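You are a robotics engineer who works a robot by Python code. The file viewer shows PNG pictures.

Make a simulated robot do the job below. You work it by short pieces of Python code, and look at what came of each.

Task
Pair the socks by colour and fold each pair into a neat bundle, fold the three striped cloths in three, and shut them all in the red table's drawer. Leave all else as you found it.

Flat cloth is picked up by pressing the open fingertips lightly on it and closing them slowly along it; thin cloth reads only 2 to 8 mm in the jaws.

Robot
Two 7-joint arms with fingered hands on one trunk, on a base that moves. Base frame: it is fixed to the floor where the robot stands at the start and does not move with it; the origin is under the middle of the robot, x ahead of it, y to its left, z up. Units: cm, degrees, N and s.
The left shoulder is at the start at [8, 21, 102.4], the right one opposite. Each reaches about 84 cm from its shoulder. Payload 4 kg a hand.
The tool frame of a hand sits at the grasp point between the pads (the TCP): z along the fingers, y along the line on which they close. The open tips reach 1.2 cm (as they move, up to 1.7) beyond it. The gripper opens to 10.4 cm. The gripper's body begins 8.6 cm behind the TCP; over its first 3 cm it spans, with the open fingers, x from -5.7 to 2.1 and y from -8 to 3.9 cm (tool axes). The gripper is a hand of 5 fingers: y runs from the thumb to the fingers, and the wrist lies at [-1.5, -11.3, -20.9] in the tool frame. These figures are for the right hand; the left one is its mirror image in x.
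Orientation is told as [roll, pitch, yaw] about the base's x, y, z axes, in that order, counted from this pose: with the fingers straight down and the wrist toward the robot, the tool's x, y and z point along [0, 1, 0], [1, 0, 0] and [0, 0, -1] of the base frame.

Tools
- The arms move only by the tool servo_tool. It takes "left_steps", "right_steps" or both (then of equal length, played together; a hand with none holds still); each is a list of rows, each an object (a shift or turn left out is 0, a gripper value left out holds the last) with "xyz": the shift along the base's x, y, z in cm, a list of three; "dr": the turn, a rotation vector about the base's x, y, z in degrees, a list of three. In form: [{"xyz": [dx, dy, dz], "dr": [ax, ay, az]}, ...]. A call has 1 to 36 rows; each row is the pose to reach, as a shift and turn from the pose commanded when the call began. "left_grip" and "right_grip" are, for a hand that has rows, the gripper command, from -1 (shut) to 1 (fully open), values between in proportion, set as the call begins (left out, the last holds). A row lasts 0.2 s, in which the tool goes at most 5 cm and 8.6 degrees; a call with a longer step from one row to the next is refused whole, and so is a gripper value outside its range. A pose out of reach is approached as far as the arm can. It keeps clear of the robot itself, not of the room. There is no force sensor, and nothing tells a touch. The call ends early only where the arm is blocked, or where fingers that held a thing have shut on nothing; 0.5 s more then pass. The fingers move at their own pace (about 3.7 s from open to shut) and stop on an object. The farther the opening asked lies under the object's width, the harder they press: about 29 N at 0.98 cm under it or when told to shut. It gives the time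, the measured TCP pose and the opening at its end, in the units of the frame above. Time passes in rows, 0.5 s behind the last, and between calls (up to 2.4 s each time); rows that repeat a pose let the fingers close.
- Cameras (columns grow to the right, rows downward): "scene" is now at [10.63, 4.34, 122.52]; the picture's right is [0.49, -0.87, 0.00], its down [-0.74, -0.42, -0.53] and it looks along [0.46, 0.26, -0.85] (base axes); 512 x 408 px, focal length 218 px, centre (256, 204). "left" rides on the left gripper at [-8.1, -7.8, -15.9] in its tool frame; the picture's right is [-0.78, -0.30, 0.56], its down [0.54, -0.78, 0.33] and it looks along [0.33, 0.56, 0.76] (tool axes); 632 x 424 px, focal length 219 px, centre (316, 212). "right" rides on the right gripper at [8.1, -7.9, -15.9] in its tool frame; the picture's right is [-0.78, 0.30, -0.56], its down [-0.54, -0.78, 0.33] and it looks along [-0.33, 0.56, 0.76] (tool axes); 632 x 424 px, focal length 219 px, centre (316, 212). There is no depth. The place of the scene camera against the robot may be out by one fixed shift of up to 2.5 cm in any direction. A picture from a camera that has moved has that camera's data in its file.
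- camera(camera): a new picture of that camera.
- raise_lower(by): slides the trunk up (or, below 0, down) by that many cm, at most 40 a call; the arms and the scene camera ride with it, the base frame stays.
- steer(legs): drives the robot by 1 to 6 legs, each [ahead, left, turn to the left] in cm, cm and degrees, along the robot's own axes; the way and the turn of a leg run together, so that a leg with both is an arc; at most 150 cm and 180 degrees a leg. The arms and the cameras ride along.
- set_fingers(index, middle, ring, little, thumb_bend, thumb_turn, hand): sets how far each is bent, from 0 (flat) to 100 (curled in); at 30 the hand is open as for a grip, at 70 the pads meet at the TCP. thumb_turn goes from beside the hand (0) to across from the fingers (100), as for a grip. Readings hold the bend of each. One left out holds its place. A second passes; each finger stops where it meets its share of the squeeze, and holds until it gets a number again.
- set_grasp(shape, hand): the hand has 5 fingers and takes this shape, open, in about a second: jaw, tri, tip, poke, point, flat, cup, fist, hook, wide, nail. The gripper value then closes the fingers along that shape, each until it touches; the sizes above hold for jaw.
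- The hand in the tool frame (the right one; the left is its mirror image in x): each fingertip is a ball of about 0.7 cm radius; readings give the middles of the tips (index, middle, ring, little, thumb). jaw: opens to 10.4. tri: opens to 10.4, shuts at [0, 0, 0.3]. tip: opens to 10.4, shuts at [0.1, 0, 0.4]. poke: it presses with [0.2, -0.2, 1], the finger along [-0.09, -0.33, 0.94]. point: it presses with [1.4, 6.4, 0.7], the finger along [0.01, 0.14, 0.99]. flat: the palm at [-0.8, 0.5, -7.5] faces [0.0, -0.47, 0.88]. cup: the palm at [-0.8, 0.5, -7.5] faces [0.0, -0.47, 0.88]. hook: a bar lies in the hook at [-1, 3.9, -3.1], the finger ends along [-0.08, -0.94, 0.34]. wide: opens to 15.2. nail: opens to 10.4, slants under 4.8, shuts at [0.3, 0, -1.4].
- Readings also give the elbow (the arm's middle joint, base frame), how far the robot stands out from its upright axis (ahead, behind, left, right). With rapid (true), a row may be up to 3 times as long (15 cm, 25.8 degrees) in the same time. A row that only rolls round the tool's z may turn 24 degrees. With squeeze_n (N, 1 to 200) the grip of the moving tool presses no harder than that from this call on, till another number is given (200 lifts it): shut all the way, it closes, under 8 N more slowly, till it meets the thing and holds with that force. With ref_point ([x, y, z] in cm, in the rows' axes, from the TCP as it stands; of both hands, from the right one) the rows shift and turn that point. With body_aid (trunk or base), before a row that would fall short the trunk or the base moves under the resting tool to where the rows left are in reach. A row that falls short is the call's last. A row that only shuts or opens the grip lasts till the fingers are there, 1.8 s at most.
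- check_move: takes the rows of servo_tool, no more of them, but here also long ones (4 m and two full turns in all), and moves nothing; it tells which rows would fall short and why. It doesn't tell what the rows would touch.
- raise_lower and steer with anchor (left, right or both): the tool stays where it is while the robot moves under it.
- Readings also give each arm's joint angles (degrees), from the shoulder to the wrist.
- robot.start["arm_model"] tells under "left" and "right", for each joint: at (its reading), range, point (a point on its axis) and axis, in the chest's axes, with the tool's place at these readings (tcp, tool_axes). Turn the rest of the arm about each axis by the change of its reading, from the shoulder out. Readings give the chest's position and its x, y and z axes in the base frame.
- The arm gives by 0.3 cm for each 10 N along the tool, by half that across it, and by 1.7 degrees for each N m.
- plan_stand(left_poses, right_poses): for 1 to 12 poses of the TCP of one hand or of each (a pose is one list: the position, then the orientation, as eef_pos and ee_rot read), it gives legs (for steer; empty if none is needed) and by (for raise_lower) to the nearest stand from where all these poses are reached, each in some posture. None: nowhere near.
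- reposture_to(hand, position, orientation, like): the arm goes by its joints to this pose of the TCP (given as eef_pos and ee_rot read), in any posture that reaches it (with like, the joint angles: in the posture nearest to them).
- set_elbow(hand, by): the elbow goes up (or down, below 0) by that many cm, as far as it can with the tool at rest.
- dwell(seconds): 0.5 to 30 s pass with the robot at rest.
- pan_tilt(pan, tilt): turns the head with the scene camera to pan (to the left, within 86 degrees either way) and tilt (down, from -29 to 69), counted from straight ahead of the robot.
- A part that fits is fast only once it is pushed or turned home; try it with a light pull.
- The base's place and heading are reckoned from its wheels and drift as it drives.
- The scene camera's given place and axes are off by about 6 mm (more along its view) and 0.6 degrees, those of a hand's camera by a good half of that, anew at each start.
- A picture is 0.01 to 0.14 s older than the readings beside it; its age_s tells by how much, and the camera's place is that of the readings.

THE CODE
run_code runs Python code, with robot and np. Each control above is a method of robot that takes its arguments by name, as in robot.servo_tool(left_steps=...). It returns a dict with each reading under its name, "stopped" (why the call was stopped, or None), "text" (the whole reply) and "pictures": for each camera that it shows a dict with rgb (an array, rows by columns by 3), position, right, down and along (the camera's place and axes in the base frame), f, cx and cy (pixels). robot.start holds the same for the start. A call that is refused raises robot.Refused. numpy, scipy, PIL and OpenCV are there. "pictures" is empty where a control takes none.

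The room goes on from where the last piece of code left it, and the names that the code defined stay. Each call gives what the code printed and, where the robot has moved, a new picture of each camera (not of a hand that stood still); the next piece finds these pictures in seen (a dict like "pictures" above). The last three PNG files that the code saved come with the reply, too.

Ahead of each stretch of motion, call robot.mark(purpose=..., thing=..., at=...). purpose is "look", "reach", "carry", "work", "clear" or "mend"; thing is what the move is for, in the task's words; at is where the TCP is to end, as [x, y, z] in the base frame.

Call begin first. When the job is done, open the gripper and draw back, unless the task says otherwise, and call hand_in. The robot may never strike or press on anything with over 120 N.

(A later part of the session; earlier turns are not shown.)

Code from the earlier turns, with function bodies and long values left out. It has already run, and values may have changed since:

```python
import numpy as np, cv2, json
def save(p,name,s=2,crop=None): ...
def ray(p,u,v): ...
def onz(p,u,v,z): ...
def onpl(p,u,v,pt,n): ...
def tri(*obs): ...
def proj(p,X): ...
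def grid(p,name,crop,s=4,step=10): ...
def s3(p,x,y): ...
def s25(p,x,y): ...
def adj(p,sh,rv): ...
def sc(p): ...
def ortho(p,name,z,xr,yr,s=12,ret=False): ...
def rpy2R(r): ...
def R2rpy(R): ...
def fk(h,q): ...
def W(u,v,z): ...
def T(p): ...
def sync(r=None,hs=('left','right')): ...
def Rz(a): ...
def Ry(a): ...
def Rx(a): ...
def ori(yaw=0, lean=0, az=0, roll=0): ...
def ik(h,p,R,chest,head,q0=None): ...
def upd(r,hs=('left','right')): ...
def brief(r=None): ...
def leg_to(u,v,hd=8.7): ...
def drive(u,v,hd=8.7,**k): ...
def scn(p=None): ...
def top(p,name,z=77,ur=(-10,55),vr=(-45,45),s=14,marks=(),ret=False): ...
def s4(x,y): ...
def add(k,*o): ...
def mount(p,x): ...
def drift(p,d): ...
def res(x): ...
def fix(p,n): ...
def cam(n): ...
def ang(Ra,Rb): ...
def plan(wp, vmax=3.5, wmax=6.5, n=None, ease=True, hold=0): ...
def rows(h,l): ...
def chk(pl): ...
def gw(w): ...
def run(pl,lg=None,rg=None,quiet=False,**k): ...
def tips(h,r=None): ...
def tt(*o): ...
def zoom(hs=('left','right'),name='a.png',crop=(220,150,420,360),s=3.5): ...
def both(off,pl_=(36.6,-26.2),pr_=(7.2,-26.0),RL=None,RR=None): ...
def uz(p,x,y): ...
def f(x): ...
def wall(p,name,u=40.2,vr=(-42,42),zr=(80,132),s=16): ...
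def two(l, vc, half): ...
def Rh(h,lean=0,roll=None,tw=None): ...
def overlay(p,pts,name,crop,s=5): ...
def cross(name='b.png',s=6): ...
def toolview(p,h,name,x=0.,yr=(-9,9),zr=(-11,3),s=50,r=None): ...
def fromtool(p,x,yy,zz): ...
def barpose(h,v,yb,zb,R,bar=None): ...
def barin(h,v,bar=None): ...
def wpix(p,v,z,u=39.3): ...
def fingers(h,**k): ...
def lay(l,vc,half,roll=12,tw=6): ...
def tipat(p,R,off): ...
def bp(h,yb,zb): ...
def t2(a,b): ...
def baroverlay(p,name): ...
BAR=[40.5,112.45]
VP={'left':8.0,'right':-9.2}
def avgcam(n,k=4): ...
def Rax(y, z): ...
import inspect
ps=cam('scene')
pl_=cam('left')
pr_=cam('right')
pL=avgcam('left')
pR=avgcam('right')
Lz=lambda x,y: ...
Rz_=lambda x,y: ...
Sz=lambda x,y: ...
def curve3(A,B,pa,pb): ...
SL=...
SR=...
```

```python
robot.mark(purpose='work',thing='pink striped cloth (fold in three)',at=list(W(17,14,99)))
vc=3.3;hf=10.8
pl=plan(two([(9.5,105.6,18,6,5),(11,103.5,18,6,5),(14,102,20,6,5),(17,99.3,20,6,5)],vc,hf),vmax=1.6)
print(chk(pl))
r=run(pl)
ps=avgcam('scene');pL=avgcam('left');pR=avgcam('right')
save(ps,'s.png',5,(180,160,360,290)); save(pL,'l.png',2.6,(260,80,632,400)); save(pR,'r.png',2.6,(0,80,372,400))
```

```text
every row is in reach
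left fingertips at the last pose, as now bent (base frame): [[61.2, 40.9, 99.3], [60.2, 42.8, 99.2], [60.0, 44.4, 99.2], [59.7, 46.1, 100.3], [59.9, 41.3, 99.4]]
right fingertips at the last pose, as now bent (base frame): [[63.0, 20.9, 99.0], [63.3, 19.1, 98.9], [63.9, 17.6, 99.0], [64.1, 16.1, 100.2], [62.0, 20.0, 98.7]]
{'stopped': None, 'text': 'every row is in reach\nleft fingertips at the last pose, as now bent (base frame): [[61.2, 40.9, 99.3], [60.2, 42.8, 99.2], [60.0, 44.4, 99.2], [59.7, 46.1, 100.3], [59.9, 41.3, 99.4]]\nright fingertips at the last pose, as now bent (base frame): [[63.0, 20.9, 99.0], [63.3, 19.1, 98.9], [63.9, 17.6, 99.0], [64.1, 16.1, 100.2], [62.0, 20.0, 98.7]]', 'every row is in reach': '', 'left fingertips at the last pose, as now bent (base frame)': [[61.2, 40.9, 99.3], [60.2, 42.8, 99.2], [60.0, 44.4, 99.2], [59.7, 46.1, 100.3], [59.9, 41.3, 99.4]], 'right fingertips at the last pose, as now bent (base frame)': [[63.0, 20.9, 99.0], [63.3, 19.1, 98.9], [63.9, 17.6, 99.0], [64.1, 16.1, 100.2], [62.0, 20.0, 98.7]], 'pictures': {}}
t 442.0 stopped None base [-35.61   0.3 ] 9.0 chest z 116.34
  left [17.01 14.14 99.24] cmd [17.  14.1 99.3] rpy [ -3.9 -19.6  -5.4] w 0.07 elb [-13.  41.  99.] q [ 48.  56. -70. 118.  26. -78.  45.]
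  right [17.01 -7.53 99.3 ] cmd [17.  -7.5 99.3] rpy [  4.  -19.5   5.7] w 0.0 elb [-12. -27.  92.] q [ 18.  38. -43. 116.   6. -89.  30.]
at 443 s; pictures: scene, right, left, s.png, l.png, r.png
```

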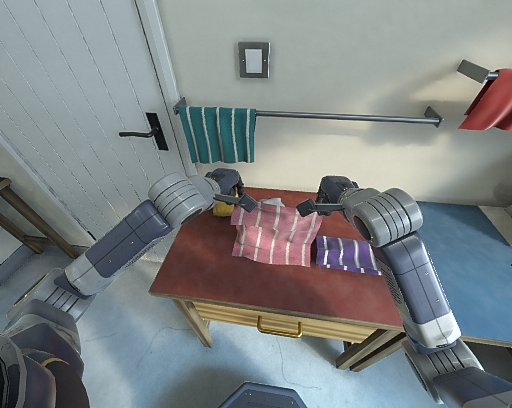

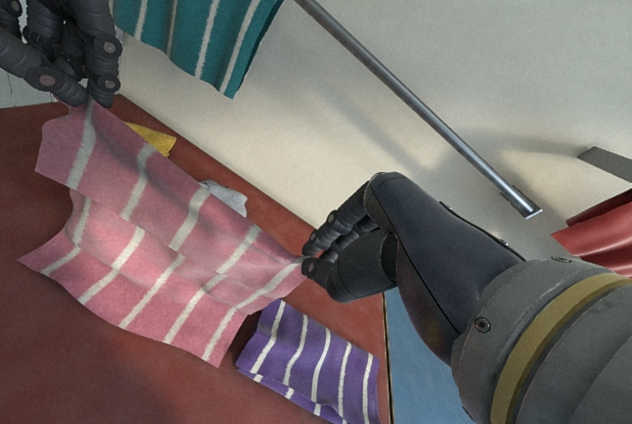

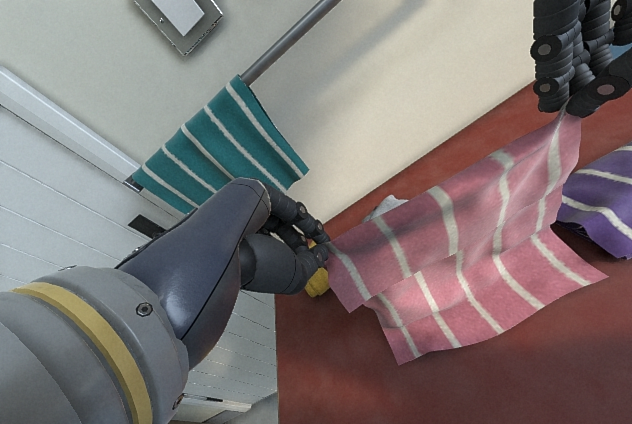

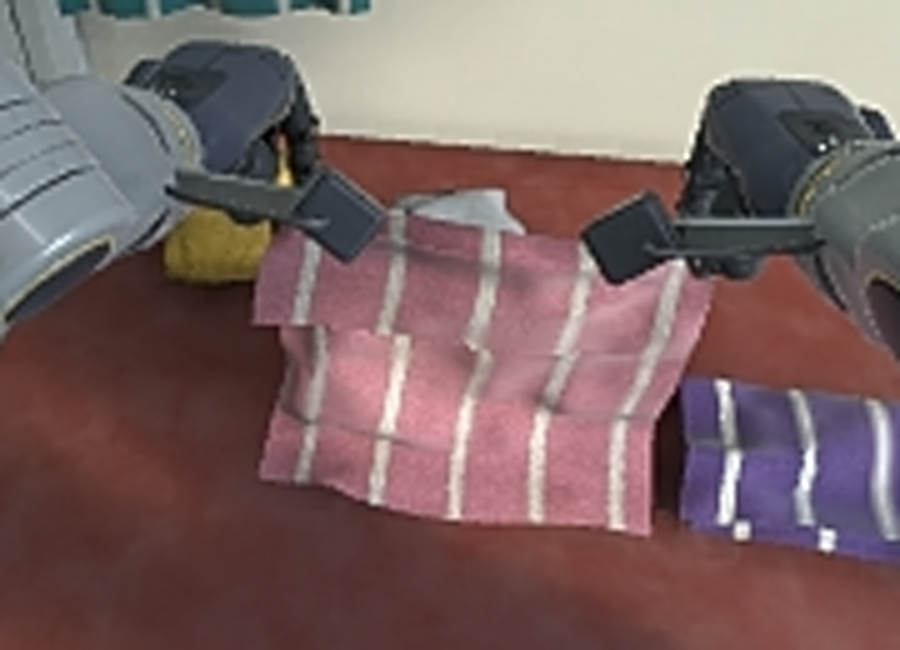

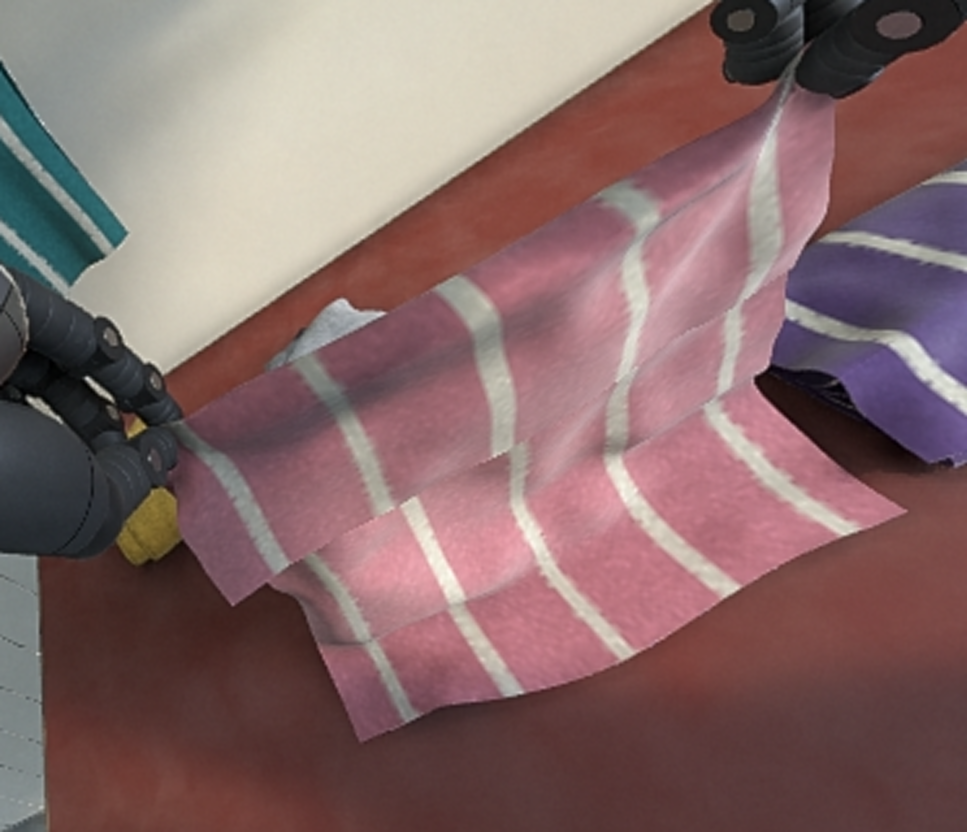

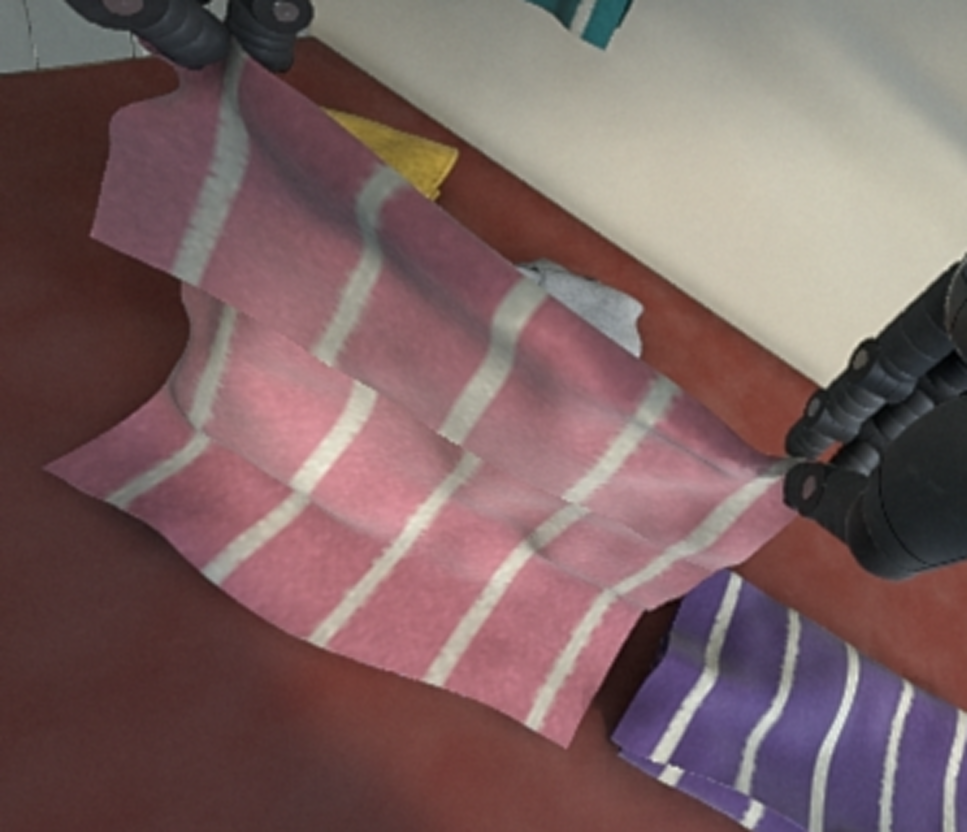

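```python
Lz=lambda x,y:(260+x/2.6,80+y/2.6); Rz_=lambda x,y:(x/2.6,80+y/2.6); Sz=lambda x,y:(180+x/5,160+y/5)
for nm,(s,l,r) in dict(BL=((260,477),(362,741),(45,468)),BR=((650,535),(906,511),(567,748)),mid=((455,519),(627,656),(316,643)),fBL=((253,323),(233,604),(91,236)),fmid=((476,346),(503,452),(451,439)),f5=((625,365),(745,295),(690,545))).items():
    print(nm,tt((pL,*Lz(*l)),(pR,*Rz_(*r))))
SL={1:[(318,555),(350,610),(362,640),(385,680),(412,718)],3:[(520,450),(518,490),(530,530),(575,595),(627,656)],5:[(735,310),(728,360),(715,402),(735,440),(790,490),(848,532)]}
SR={1:[(230,310),(212,380),(198,425),(195,445),(160,470),(115,503)],3:[(472,458),(440,500),(405,545),(365,590),(316,643)],5:[(690,545),(640,580),(608,598),(580,640),(555,690),(533,728)]}
for k in SL:
    print(k);print(np.round(curve3([Lz(*q) for q in SL[k]],[Rz_(*q) for q in SR[k]],pL,pR),1))
top(ps,'a.png',78,(-2,48),(-38,38),13)
```

```text
BL (array([13.36, 16.38, 78.09]), [0.0, 0.0])
BR (array([12.66, -8.37, 77.46]), [0.01, 0.01])
mid (array([12.16,  3.82, 77.52]), [0.0, 0.0])
fBL (array([16.16, 16.25, 89.93]), [0.0, 0.0])
fmid (array([16.88,  3.62, 88.79]), [0.06, 0.06])
f5 (array([18.26, -7.2 , 88.19]), [0.32, 0.32])
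1
[[16.7 12.2 89.1  0. ]
 [16.6 12.9 83.7  0. ]
 [16.8 13.8 79.8  0. ]
 [15.5 14.  77.4  0. ]
 [13.3 13.6 78.1  0. ]]
3
[[17.4  2.8 87.2  0. ]
 [18.   3.3 83.2  0. ]
 [17.6  3.7 79.9  0. ]
 [15.   3.8 77.7  0. ]
 [12.2  3.8 77.5  0. ]]
5
[[18.  -6.9 87.3  0. ]
 [18.  -6.6 84.3  0. ]
 [18.3 -6.2 81.1  0. ]
 [17.4 -6.3 78.8  0. ]
 [15.2 -6.5 77.2  0. ]
 [12.9 -6.5 77.   0. ]]
at 443 s; pictures: a.png
```

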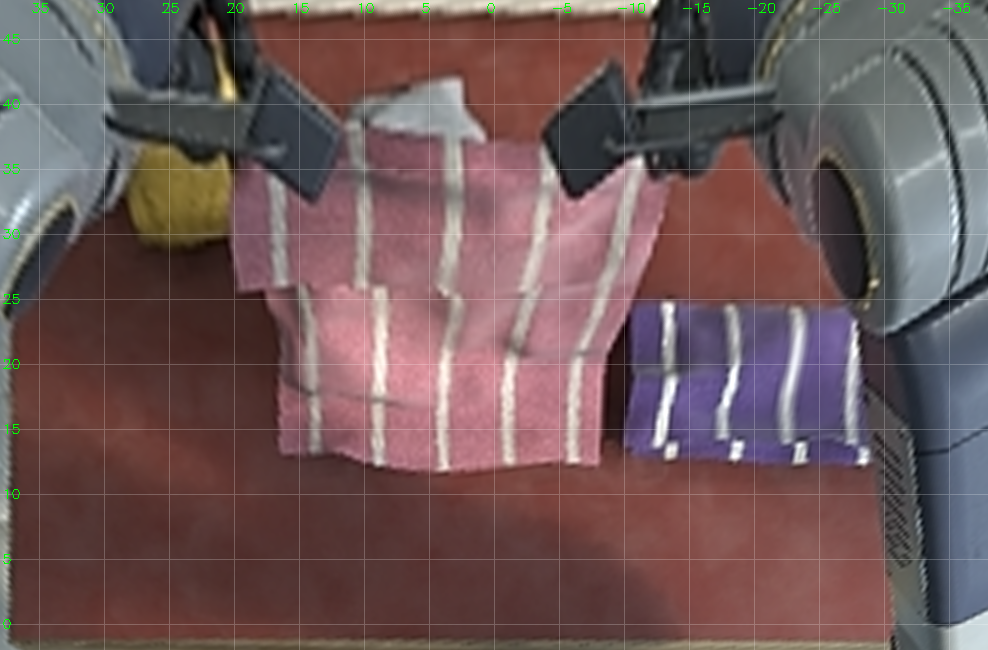

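```python
vc=3.8
robot.mark(purpose='work',thing='pink striped cloth (fold in three)',at=list(W(20.6,vc+hf,86.7)))
pl=plan(two([(23.9,92.5,20,6,5),(24.8,90.4,22,7,5),(23.3,88.8,24,8,5),(20.6,86.7,26,8,5)],vc,hf),vmax=1.5)
print(chk(pl)['text'][:60])
r=run(pl)
ps=avgcam('scene');pL=avgcam('left');pR=avgcam('right')
save(ps,'s.png',6,(190,170,350,290)); save(pL,'l.png',2.8,(290,60,632,350)); save(pR,'r.png',2.8,(0,60,342,350))
```

```text
every row is in reach
left fingertips at the last pose, as now bent (base frame): [[64.7, 41.9, 86.8], [63.7, 43.9, 86.6], [63.5, 45.5, 86.5], [63.1, 47.2, 87.6], [63.4, 42.4, 86.8]]
right fingertips at the last pose, as now bent (base frame): [[66.5, 22.0, 86.5], [66.9, 20.2, 86.2], [67.4, 18.7, 86.4], [67.6, 17.1, 87.5], [65.5, 21.1, 85.9]]
every row is in reach
left fingertips at the last pose, as n
t 445.8 stopped None base [-35.61   0.3 ] 9.0 chest z 116.31
  left [20.66 14.6  86.68] cmd [20.6 14.6 86.7] rpy [ -5.3 -25.7  -5.6] w 0.07 elb [-21.  37.  92.] q [ 60.  35. -85. 104.   6. -47.  38.]
  right [20.69 -7.06 86.76] cmd [20.6 -7.  86.7] rpy [  5.4 -25.6   5.6] w 0.0 elb [-22. -25.  87.] q [ 26.  16. -49. 102.  -6. -52.  25.]
at 446 s; pictures: scene, right, left, s.png, l.png, r.png
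```

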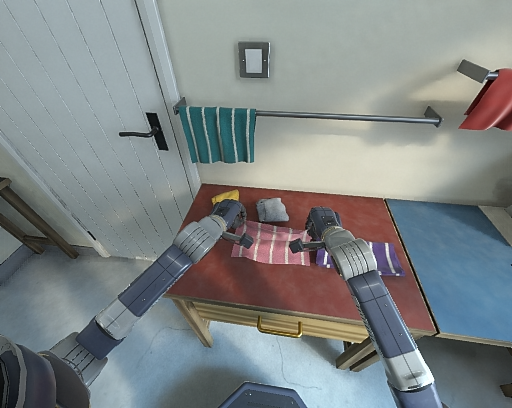

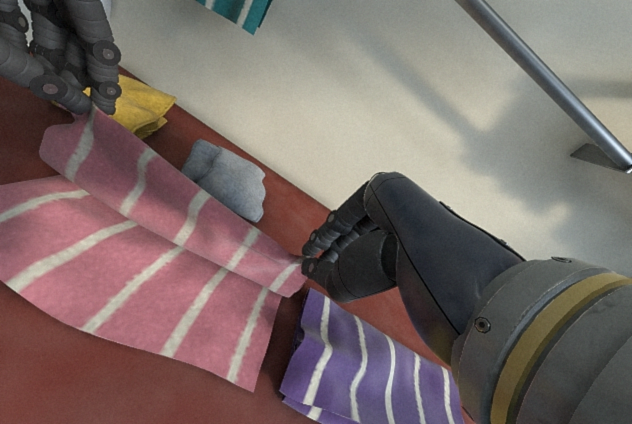

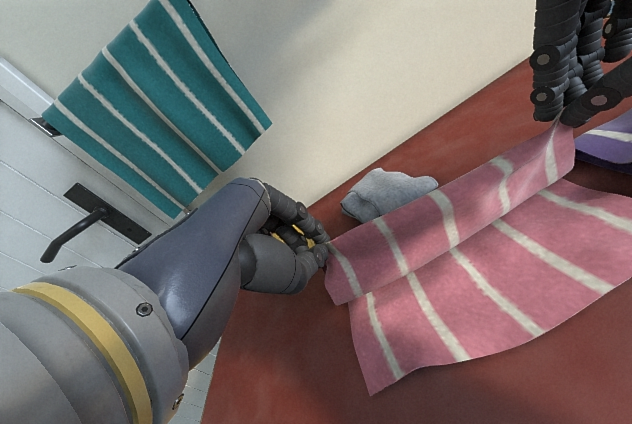

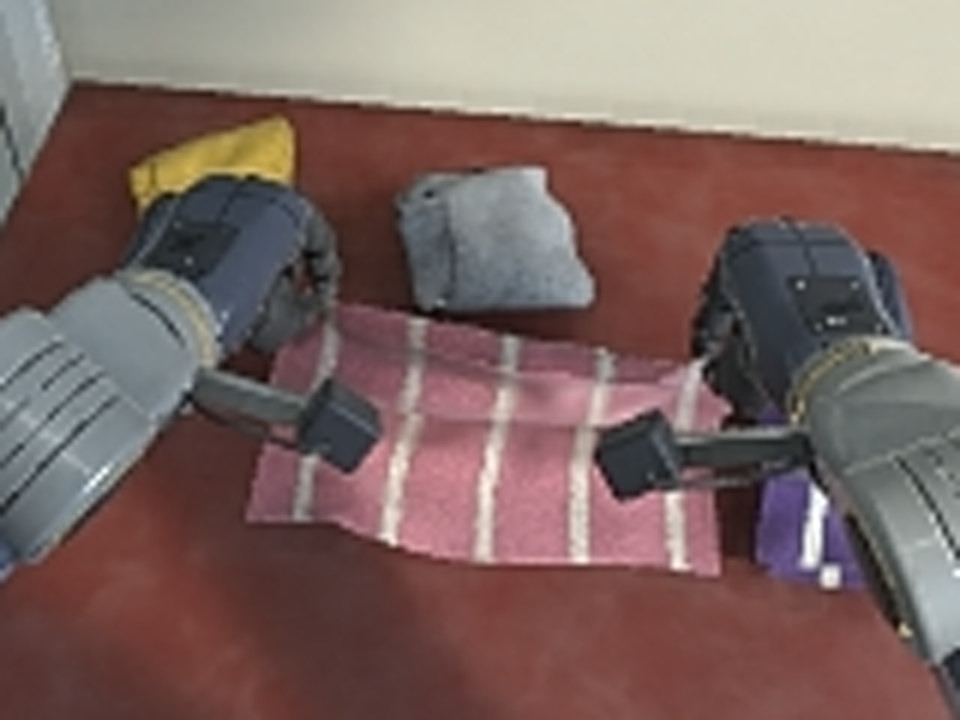

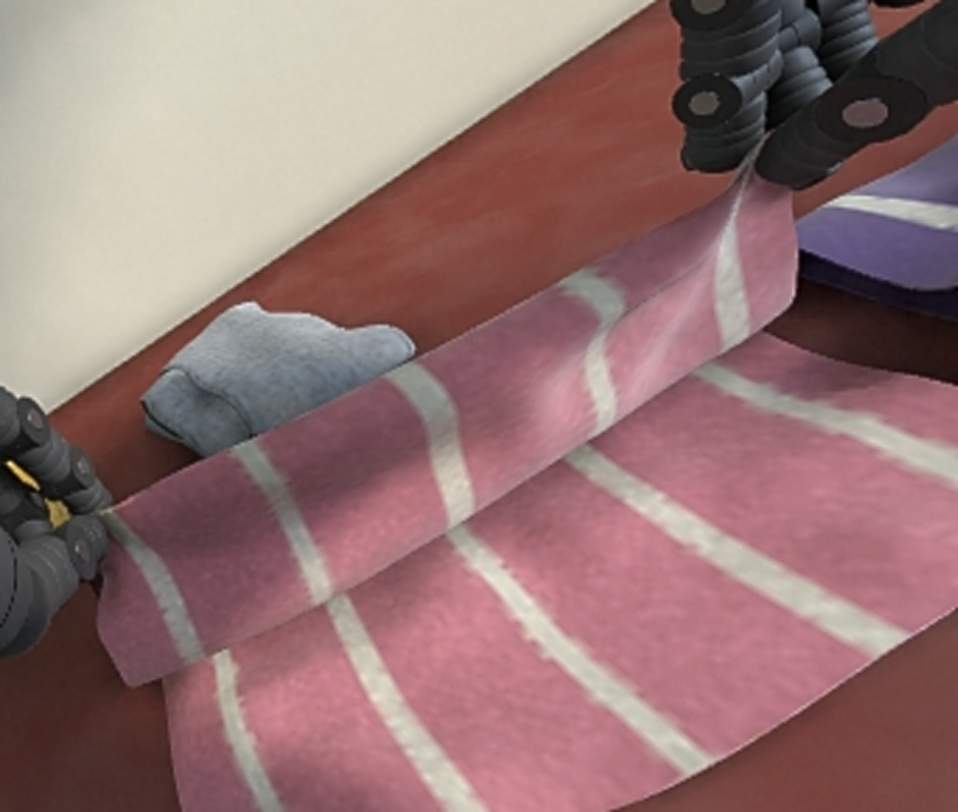

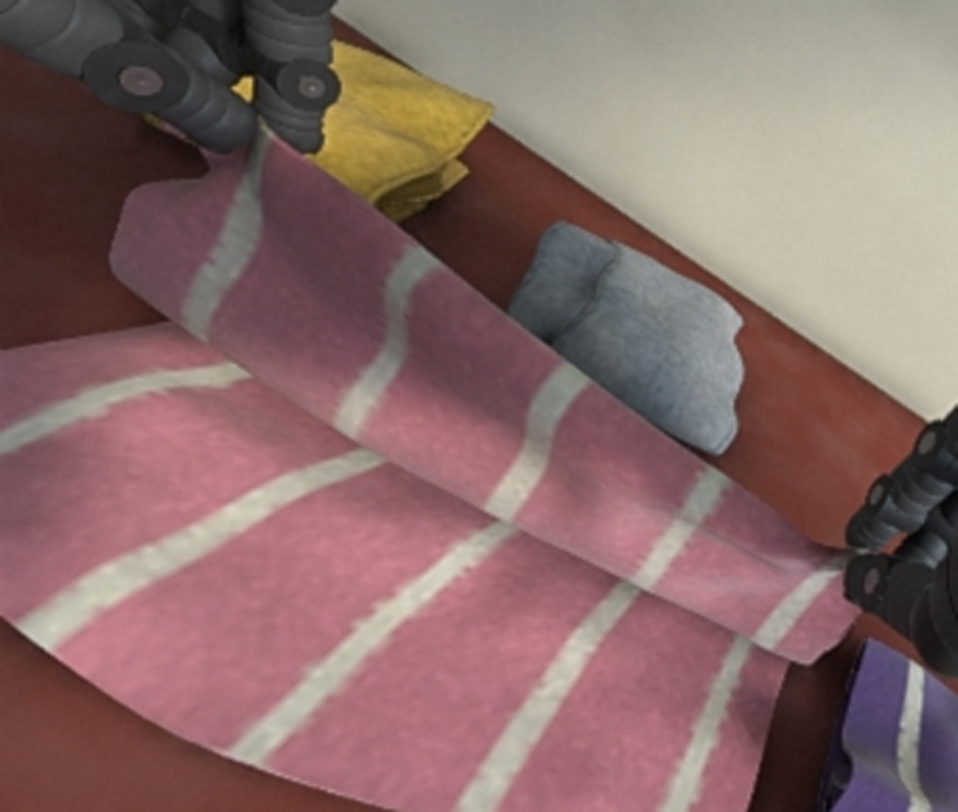

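```python
print(tt((pL,372,396),(pS:=ps,190+247/6,170+520/6)), tt((pR,253,392),(ps,190+719/6,170+574/6)))
SL={1:[(368,295),(372,320),(385,350),(398,380)],2:[(410,275),(420,298),(440,333),(462,361)],3:[(453,250),(470,275),(500,302),(538,333)]}
SR={1:[(87,192),(60,196),(30,206),(0,219)],2:[(133,223),(105,234),(70,253),(40,270),(12,289)],3:[(180,248),(155,267),(120,298),(87,332)]}
for k in SL:
    print(k);print(np.round(curve3(SL[k],SR[k],pL,pR),1))
top(ps,'a.png',78,(-2,48),(-38,38),13)
```

```text
(array([13.25, 16.73, 76.97]), [0.11, 0.11]) (array([13.36, -8.47, 76.88]), [0.14, 0.14])
1
[[21.3 13.7 77.7  0. ]
 [18.6 14.3 77.6  0. ]
 [16.  14.3 77.4  0.4]
 [14.5 13.8 78.   2.5]]
2
[[21.   8.7 77.6  0. ]
 [18.3  9.2 77.6  0. ]
 [15.1  9.4 77.4  0. ]
 [12.8  9.2 77.5  0. ]]
3
[[20.9  3.8 77.8  0. ]
 [18.3  4.3 77.1  0. ]
 [15.1  4.2 77.4  0. ]
 [12.4  3.9 77.6  0. ]]
at 446 s; pictures: a.png
```

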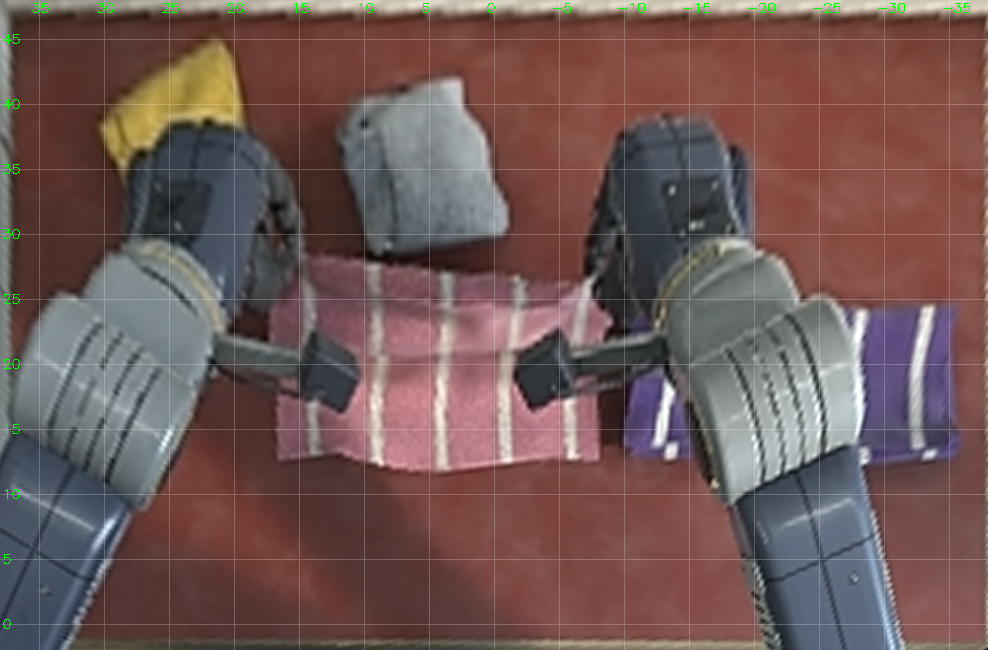

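```python
vc=4.0
robot.mark(purpose='work',thing='pink striped cloth (fold in three)',at=list(W(13.8,vc+hf,81.2)))
pl=plan(two([(17,83.4,29,5,5),(13.8,81.2,32,3,5)],vc,hf),vmax=1.4)
c=chk(pl)
r=run(pl)
print(tips('right').round(1));print(tips('left').round(1))
ps=avgcam('scene');pL=avgcam('left');pR=avgcam('right')
top(ps,'a.png',78.5,(-2,48),(-38,38),13); save(pL,'l.png',2.8,(290,60,632,350)); save(pR,'r.png',2.8,(0,60,342,350))
```

```text
every row is in reach
left fingertips at the last pose, as now bent (base frame): [[57.9, 41.1, 81.4], [56.9, 43.1, 81.3], [56.6, 44.6, 81.3], [56.1, 46.2, 82.4], [56.7, 41.5, 81.3]]
right fingertips at the last pose, as now bent (base frame): [[59.8, 21.1, 80.9], [60.1, 19.3, 80.9], [60.6, 17.8, 81.1], [60.5, 16.3, 82.4], [59.0, 20.3, 80.4]]
t 448.4 stopped None base [-35.61   0.3 ] 9.0 chest z 116.42
  left [13.82 14.8  81.22] cmd [13.8 14.8 81.2] rpy [  0.1 -31.8  -6.2] w 0.07 elb [-31.  35.  90.] q [  97.   26. -126.  109.  -26.  -35.   51.]
  right [13.8  -6.8  81.17] cmd [13.8 -6.8 81.2] rpy [ -0.4 -31.8   6. ] w 0.0 elb [-35. -18.  87.] q [ 29. -12. -46. 105. -29. -30.  21.]
[[ 13.8  -6.2  80.8]
 [ 13.7  -8.1  80.8]
 [ 14.   -9.6  81.1]
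 [ 13.9 -11.   82.3]
 [ 12.9  -6.9  80.3]]
[[15.  13.7 81.4]
 [14.3 15.9 81.3]
 [14.3 17.4 81.3]
 [14.  19.1 82.5]
 [13.9 14.4 81.4]]
at 449 s; pictures: scene, right, left, a.png, l.png, r.png
```

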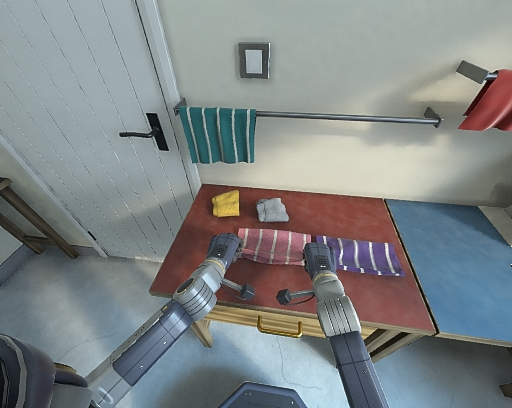

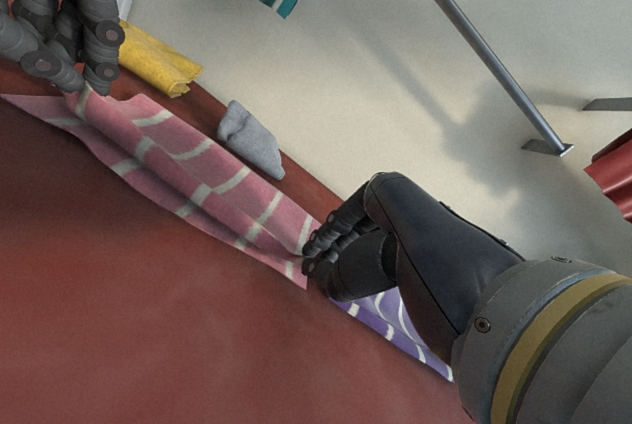

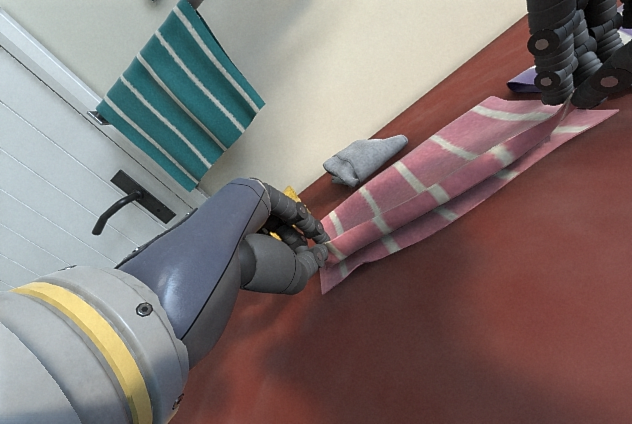

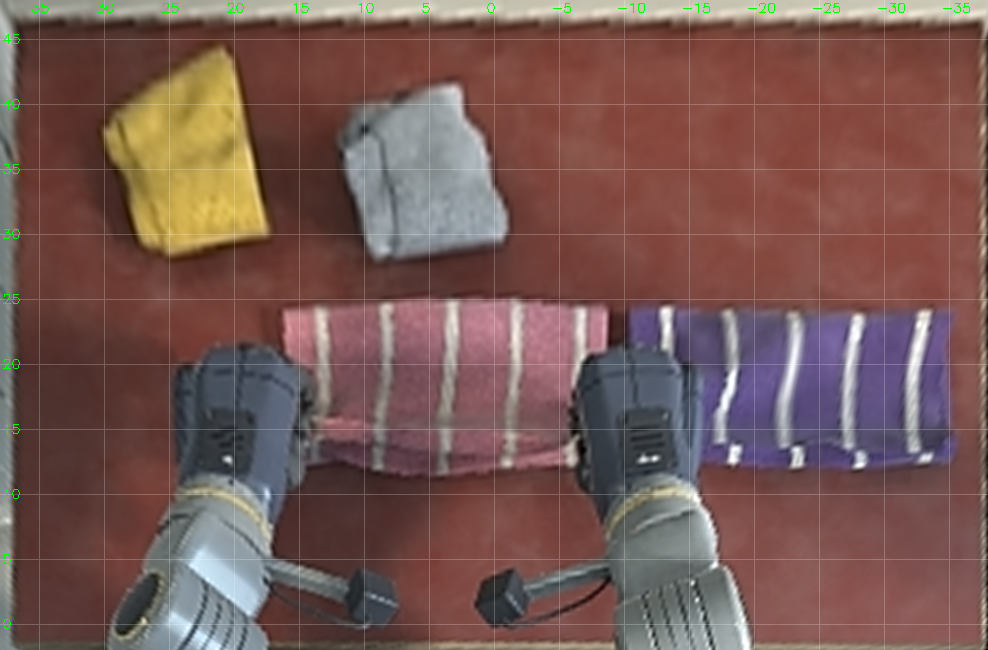

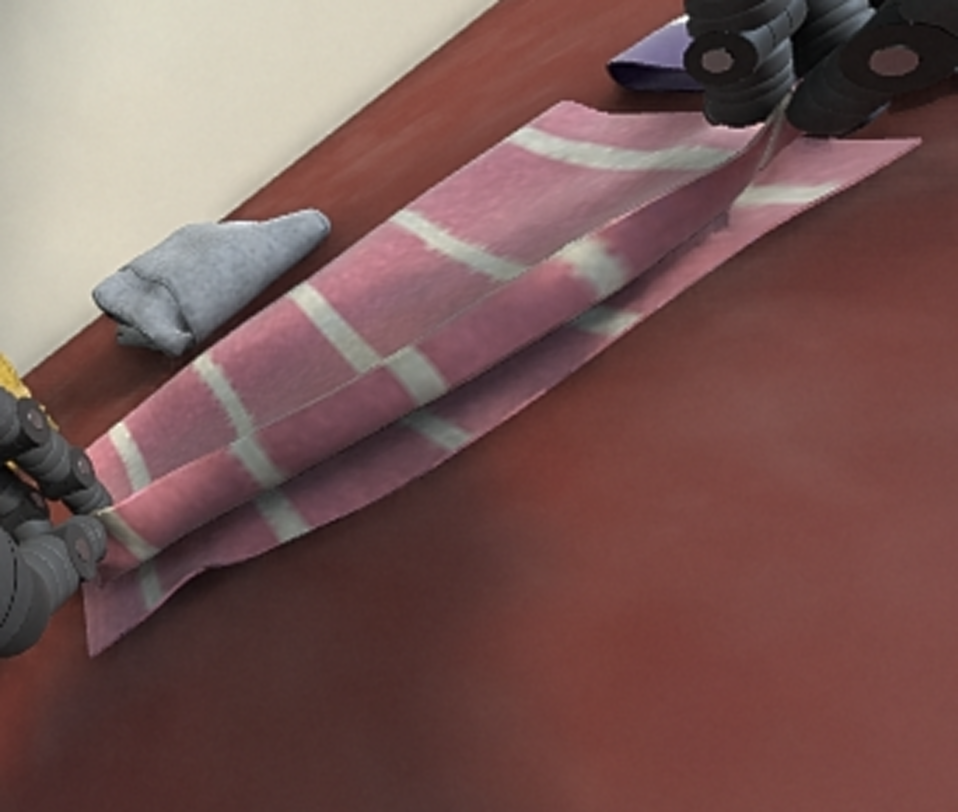

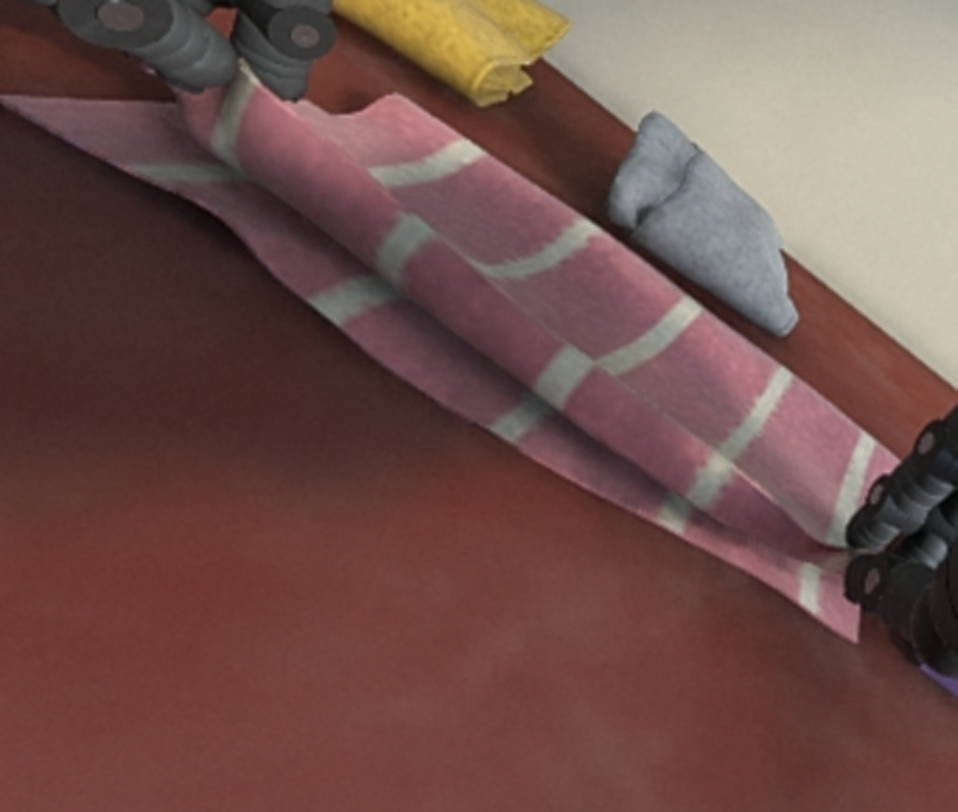

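```python
robot.mark(purpose='work',thing='pink striped cloth (fold in three)',at=list(W(12.6,vc+hf,81)))
pl=plan({'left':[((12.0,vc+hf,80.6),Rh('left',33,3,5))],'right':[((12.9,vc-hf,81.1),Rh('right',33,3,5))]},n=3)
run(pl,quiet=True)
robot.mark(purpose='clear',thing='pink striped cloth',at=list(W(8,vc+hf+1,90)))
pl=plan({'left':[((10.6,vc+hf,80.9),Rh('left',31,3,5)),((9.0,vc+hf,81.6),Rh('left',27,3,5))],'right':[((11.4,vc-hf,81.5),Rh('right',31,3,5)),((9.8,vc-hf,82.1),Rh('right',27,3,5))]},n=7)
run(pl,gw(3.6),gw(3.6),quiet=True)
pl=plan({'left':[((8.5,vc+hf+.5,85),Rh('left',22,3,5)),((10,vc+hf+3,92),Rh('left',22,3,5))],'right':[((9,vc-hf,85.5),Rh('right',22,3,5)),((10,vc-hf-1,92),Rh('right',22,3,5))]},vmax=2.8)
r=run(pl)
ps=avgcam('scene');pL=avgcam('left');pR=avgcam('right')
top(ps,'a.png',78.5,(-2,48),(-38,38),13); save(pL,'l.png',2.8,(290,100,632,390)); save(pR,'r.png',2.8,(0,100,342,390))
```

```text
t 453.6 stopped None base [-35.61   0.3 ] 9.0 chest z 116.36
  left [ 9.95 17.87 91.97] cmd [10.  17.8 92. ] rpy [ -0.8 -21.8  -5.5] w 3.6 elb [-24.  46.  99.] q [  76.   54. -104.  130.    9.  -64.   54.]
  right [10.04 -7.86 91.99] cmd [10.  -7.8 92. ] rpy [  0.7 -21.9   5.4] w 3.7 elb [-26. -23.  86.] q [ 27.   7. -54. 126. -16. -75.  21.]
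at 454 s; pictures: scene, right, left, a.png, l.png, r.png
```

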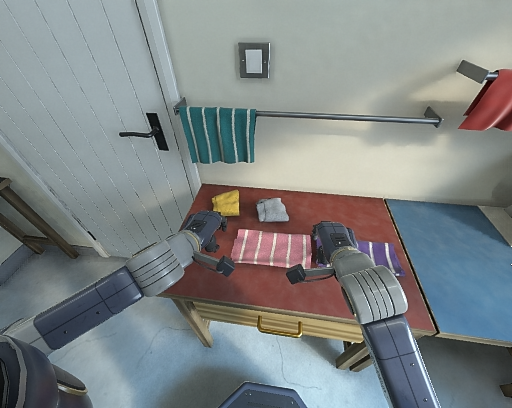

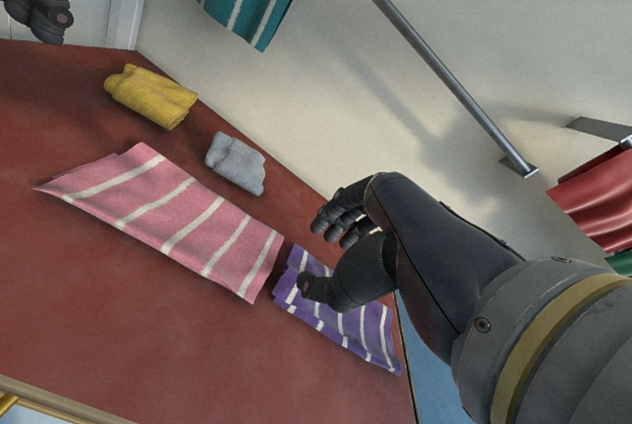

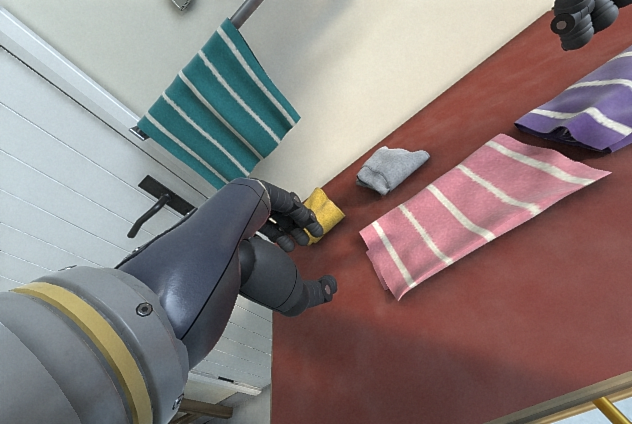

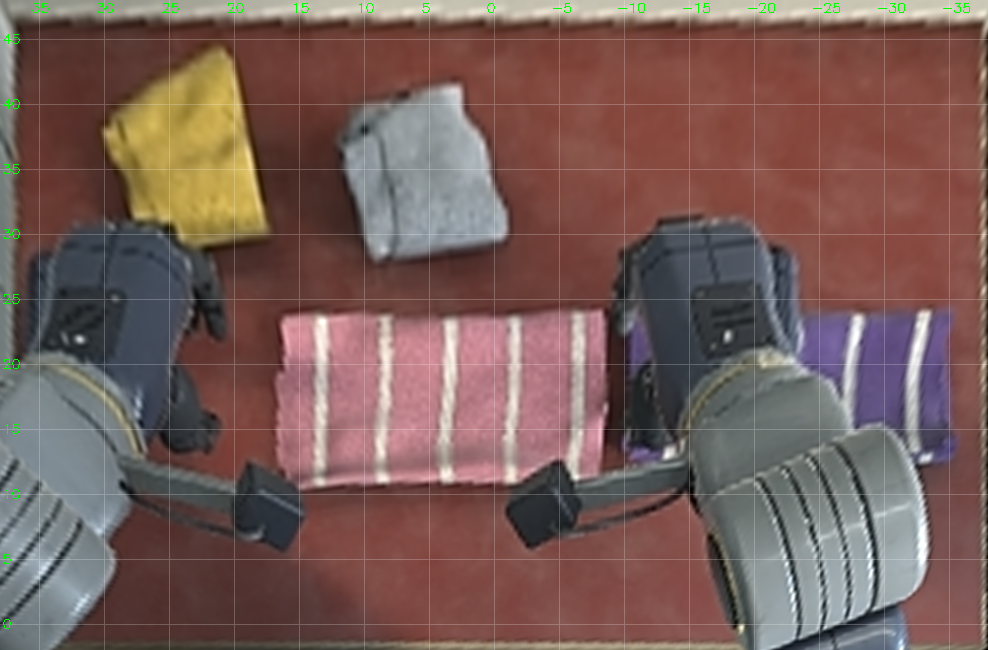

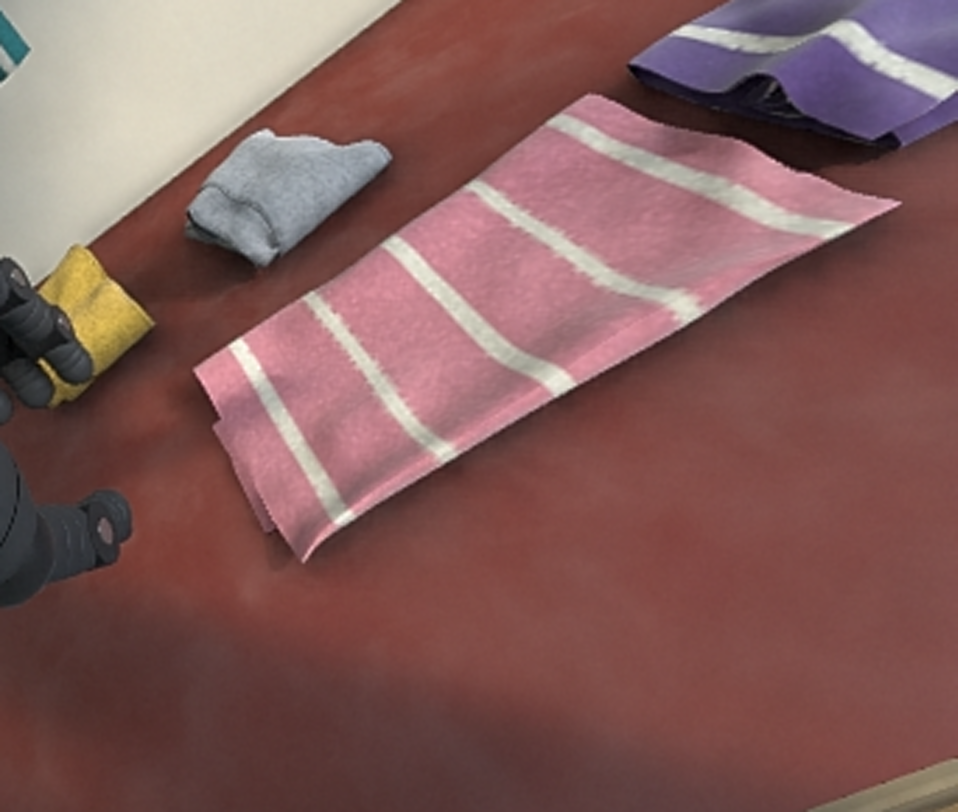

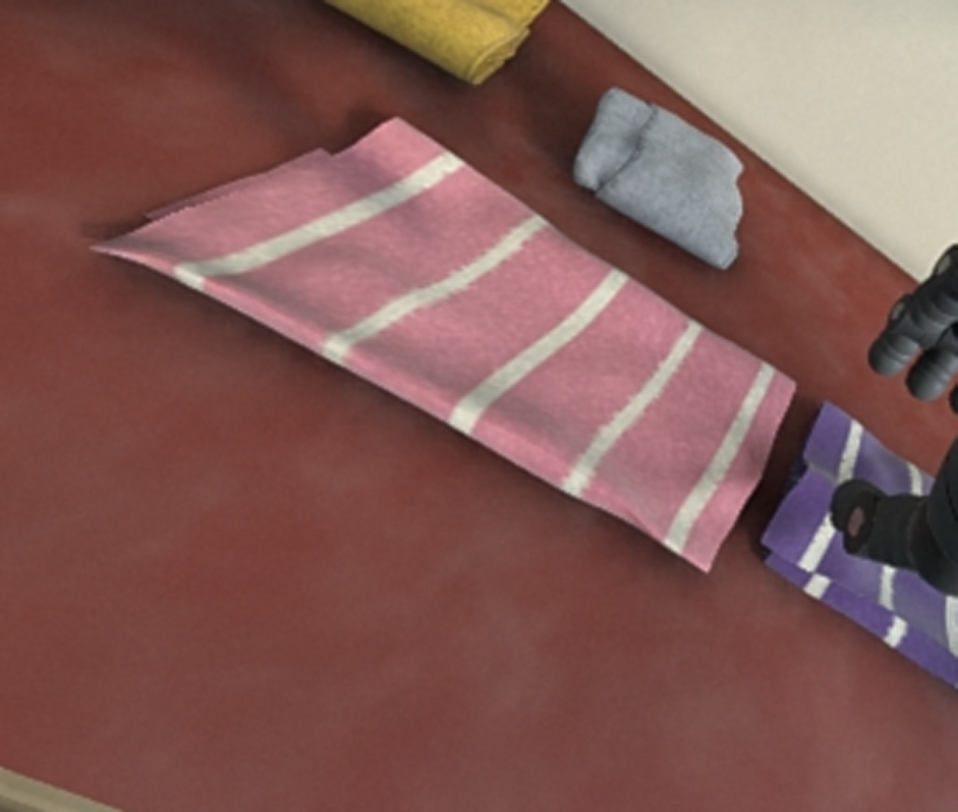

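```python
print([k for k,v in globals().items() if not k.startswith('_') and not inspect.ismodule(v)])
print(VP,BAR)
wall(ps,'a.png',39.6,(5,45),(88,120),24)
wall(pL,'b.png',39.6,(5,45),(88,120),24)
save(pL,'l.png',4,(110,0,330,210))
```

```text
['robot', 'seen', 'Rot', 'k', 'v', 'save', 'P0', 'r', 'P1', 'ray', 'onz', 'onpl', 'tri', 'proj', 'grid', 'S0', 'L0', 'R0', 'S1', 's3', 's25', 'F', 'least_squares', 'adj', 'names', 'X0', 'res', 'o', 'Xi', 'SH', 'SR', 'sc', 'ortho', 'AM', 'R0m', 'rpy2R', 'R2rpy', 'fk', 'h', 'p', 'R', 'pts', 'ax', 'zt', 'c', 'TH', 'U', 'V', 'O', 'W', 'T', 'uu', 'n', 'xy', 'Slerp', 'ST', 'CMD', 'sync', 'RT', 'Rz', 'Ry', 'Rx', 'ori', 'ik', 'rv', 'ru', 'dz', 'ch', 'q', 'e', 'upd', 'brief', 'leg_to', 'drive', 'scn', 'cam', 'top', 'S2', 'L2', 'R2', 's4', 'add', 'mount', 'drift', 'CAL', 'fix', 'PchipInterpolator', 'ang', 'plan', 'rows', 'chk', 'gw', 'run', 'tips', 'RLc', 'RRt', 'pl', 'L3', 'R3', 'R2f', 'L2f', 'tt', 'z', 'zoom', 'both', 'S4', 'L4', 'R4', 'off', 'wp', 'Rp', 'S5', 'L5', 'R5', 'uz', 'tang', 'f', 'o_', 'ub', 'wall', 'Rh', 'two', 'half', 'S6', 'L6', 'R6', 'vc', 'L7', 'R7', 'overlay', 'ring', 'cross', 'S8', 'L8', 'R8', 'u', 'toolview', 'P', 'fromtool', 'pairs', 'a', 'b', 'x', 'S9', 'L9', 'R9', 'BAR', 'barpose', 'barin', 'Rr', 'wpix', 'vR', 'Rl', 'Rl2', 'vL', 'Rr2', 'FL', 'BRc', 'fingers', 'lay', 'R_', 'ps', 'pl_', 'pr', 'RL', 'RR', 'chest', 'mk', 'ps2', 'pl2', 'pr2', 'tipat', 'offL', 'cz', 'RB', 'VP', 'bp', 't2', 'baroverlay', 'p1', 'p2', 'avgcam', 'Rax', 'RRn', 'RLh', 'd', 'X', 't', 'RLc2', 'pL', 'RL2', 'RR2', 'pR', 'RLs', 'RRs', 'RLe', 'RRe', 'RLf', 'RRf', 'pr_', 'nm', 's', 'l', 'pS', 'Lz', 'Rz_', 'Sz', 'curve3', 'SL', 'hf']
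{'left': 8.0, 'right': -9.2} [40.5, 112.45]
at 454 s; pictures: a.png, b.png, l.png
```

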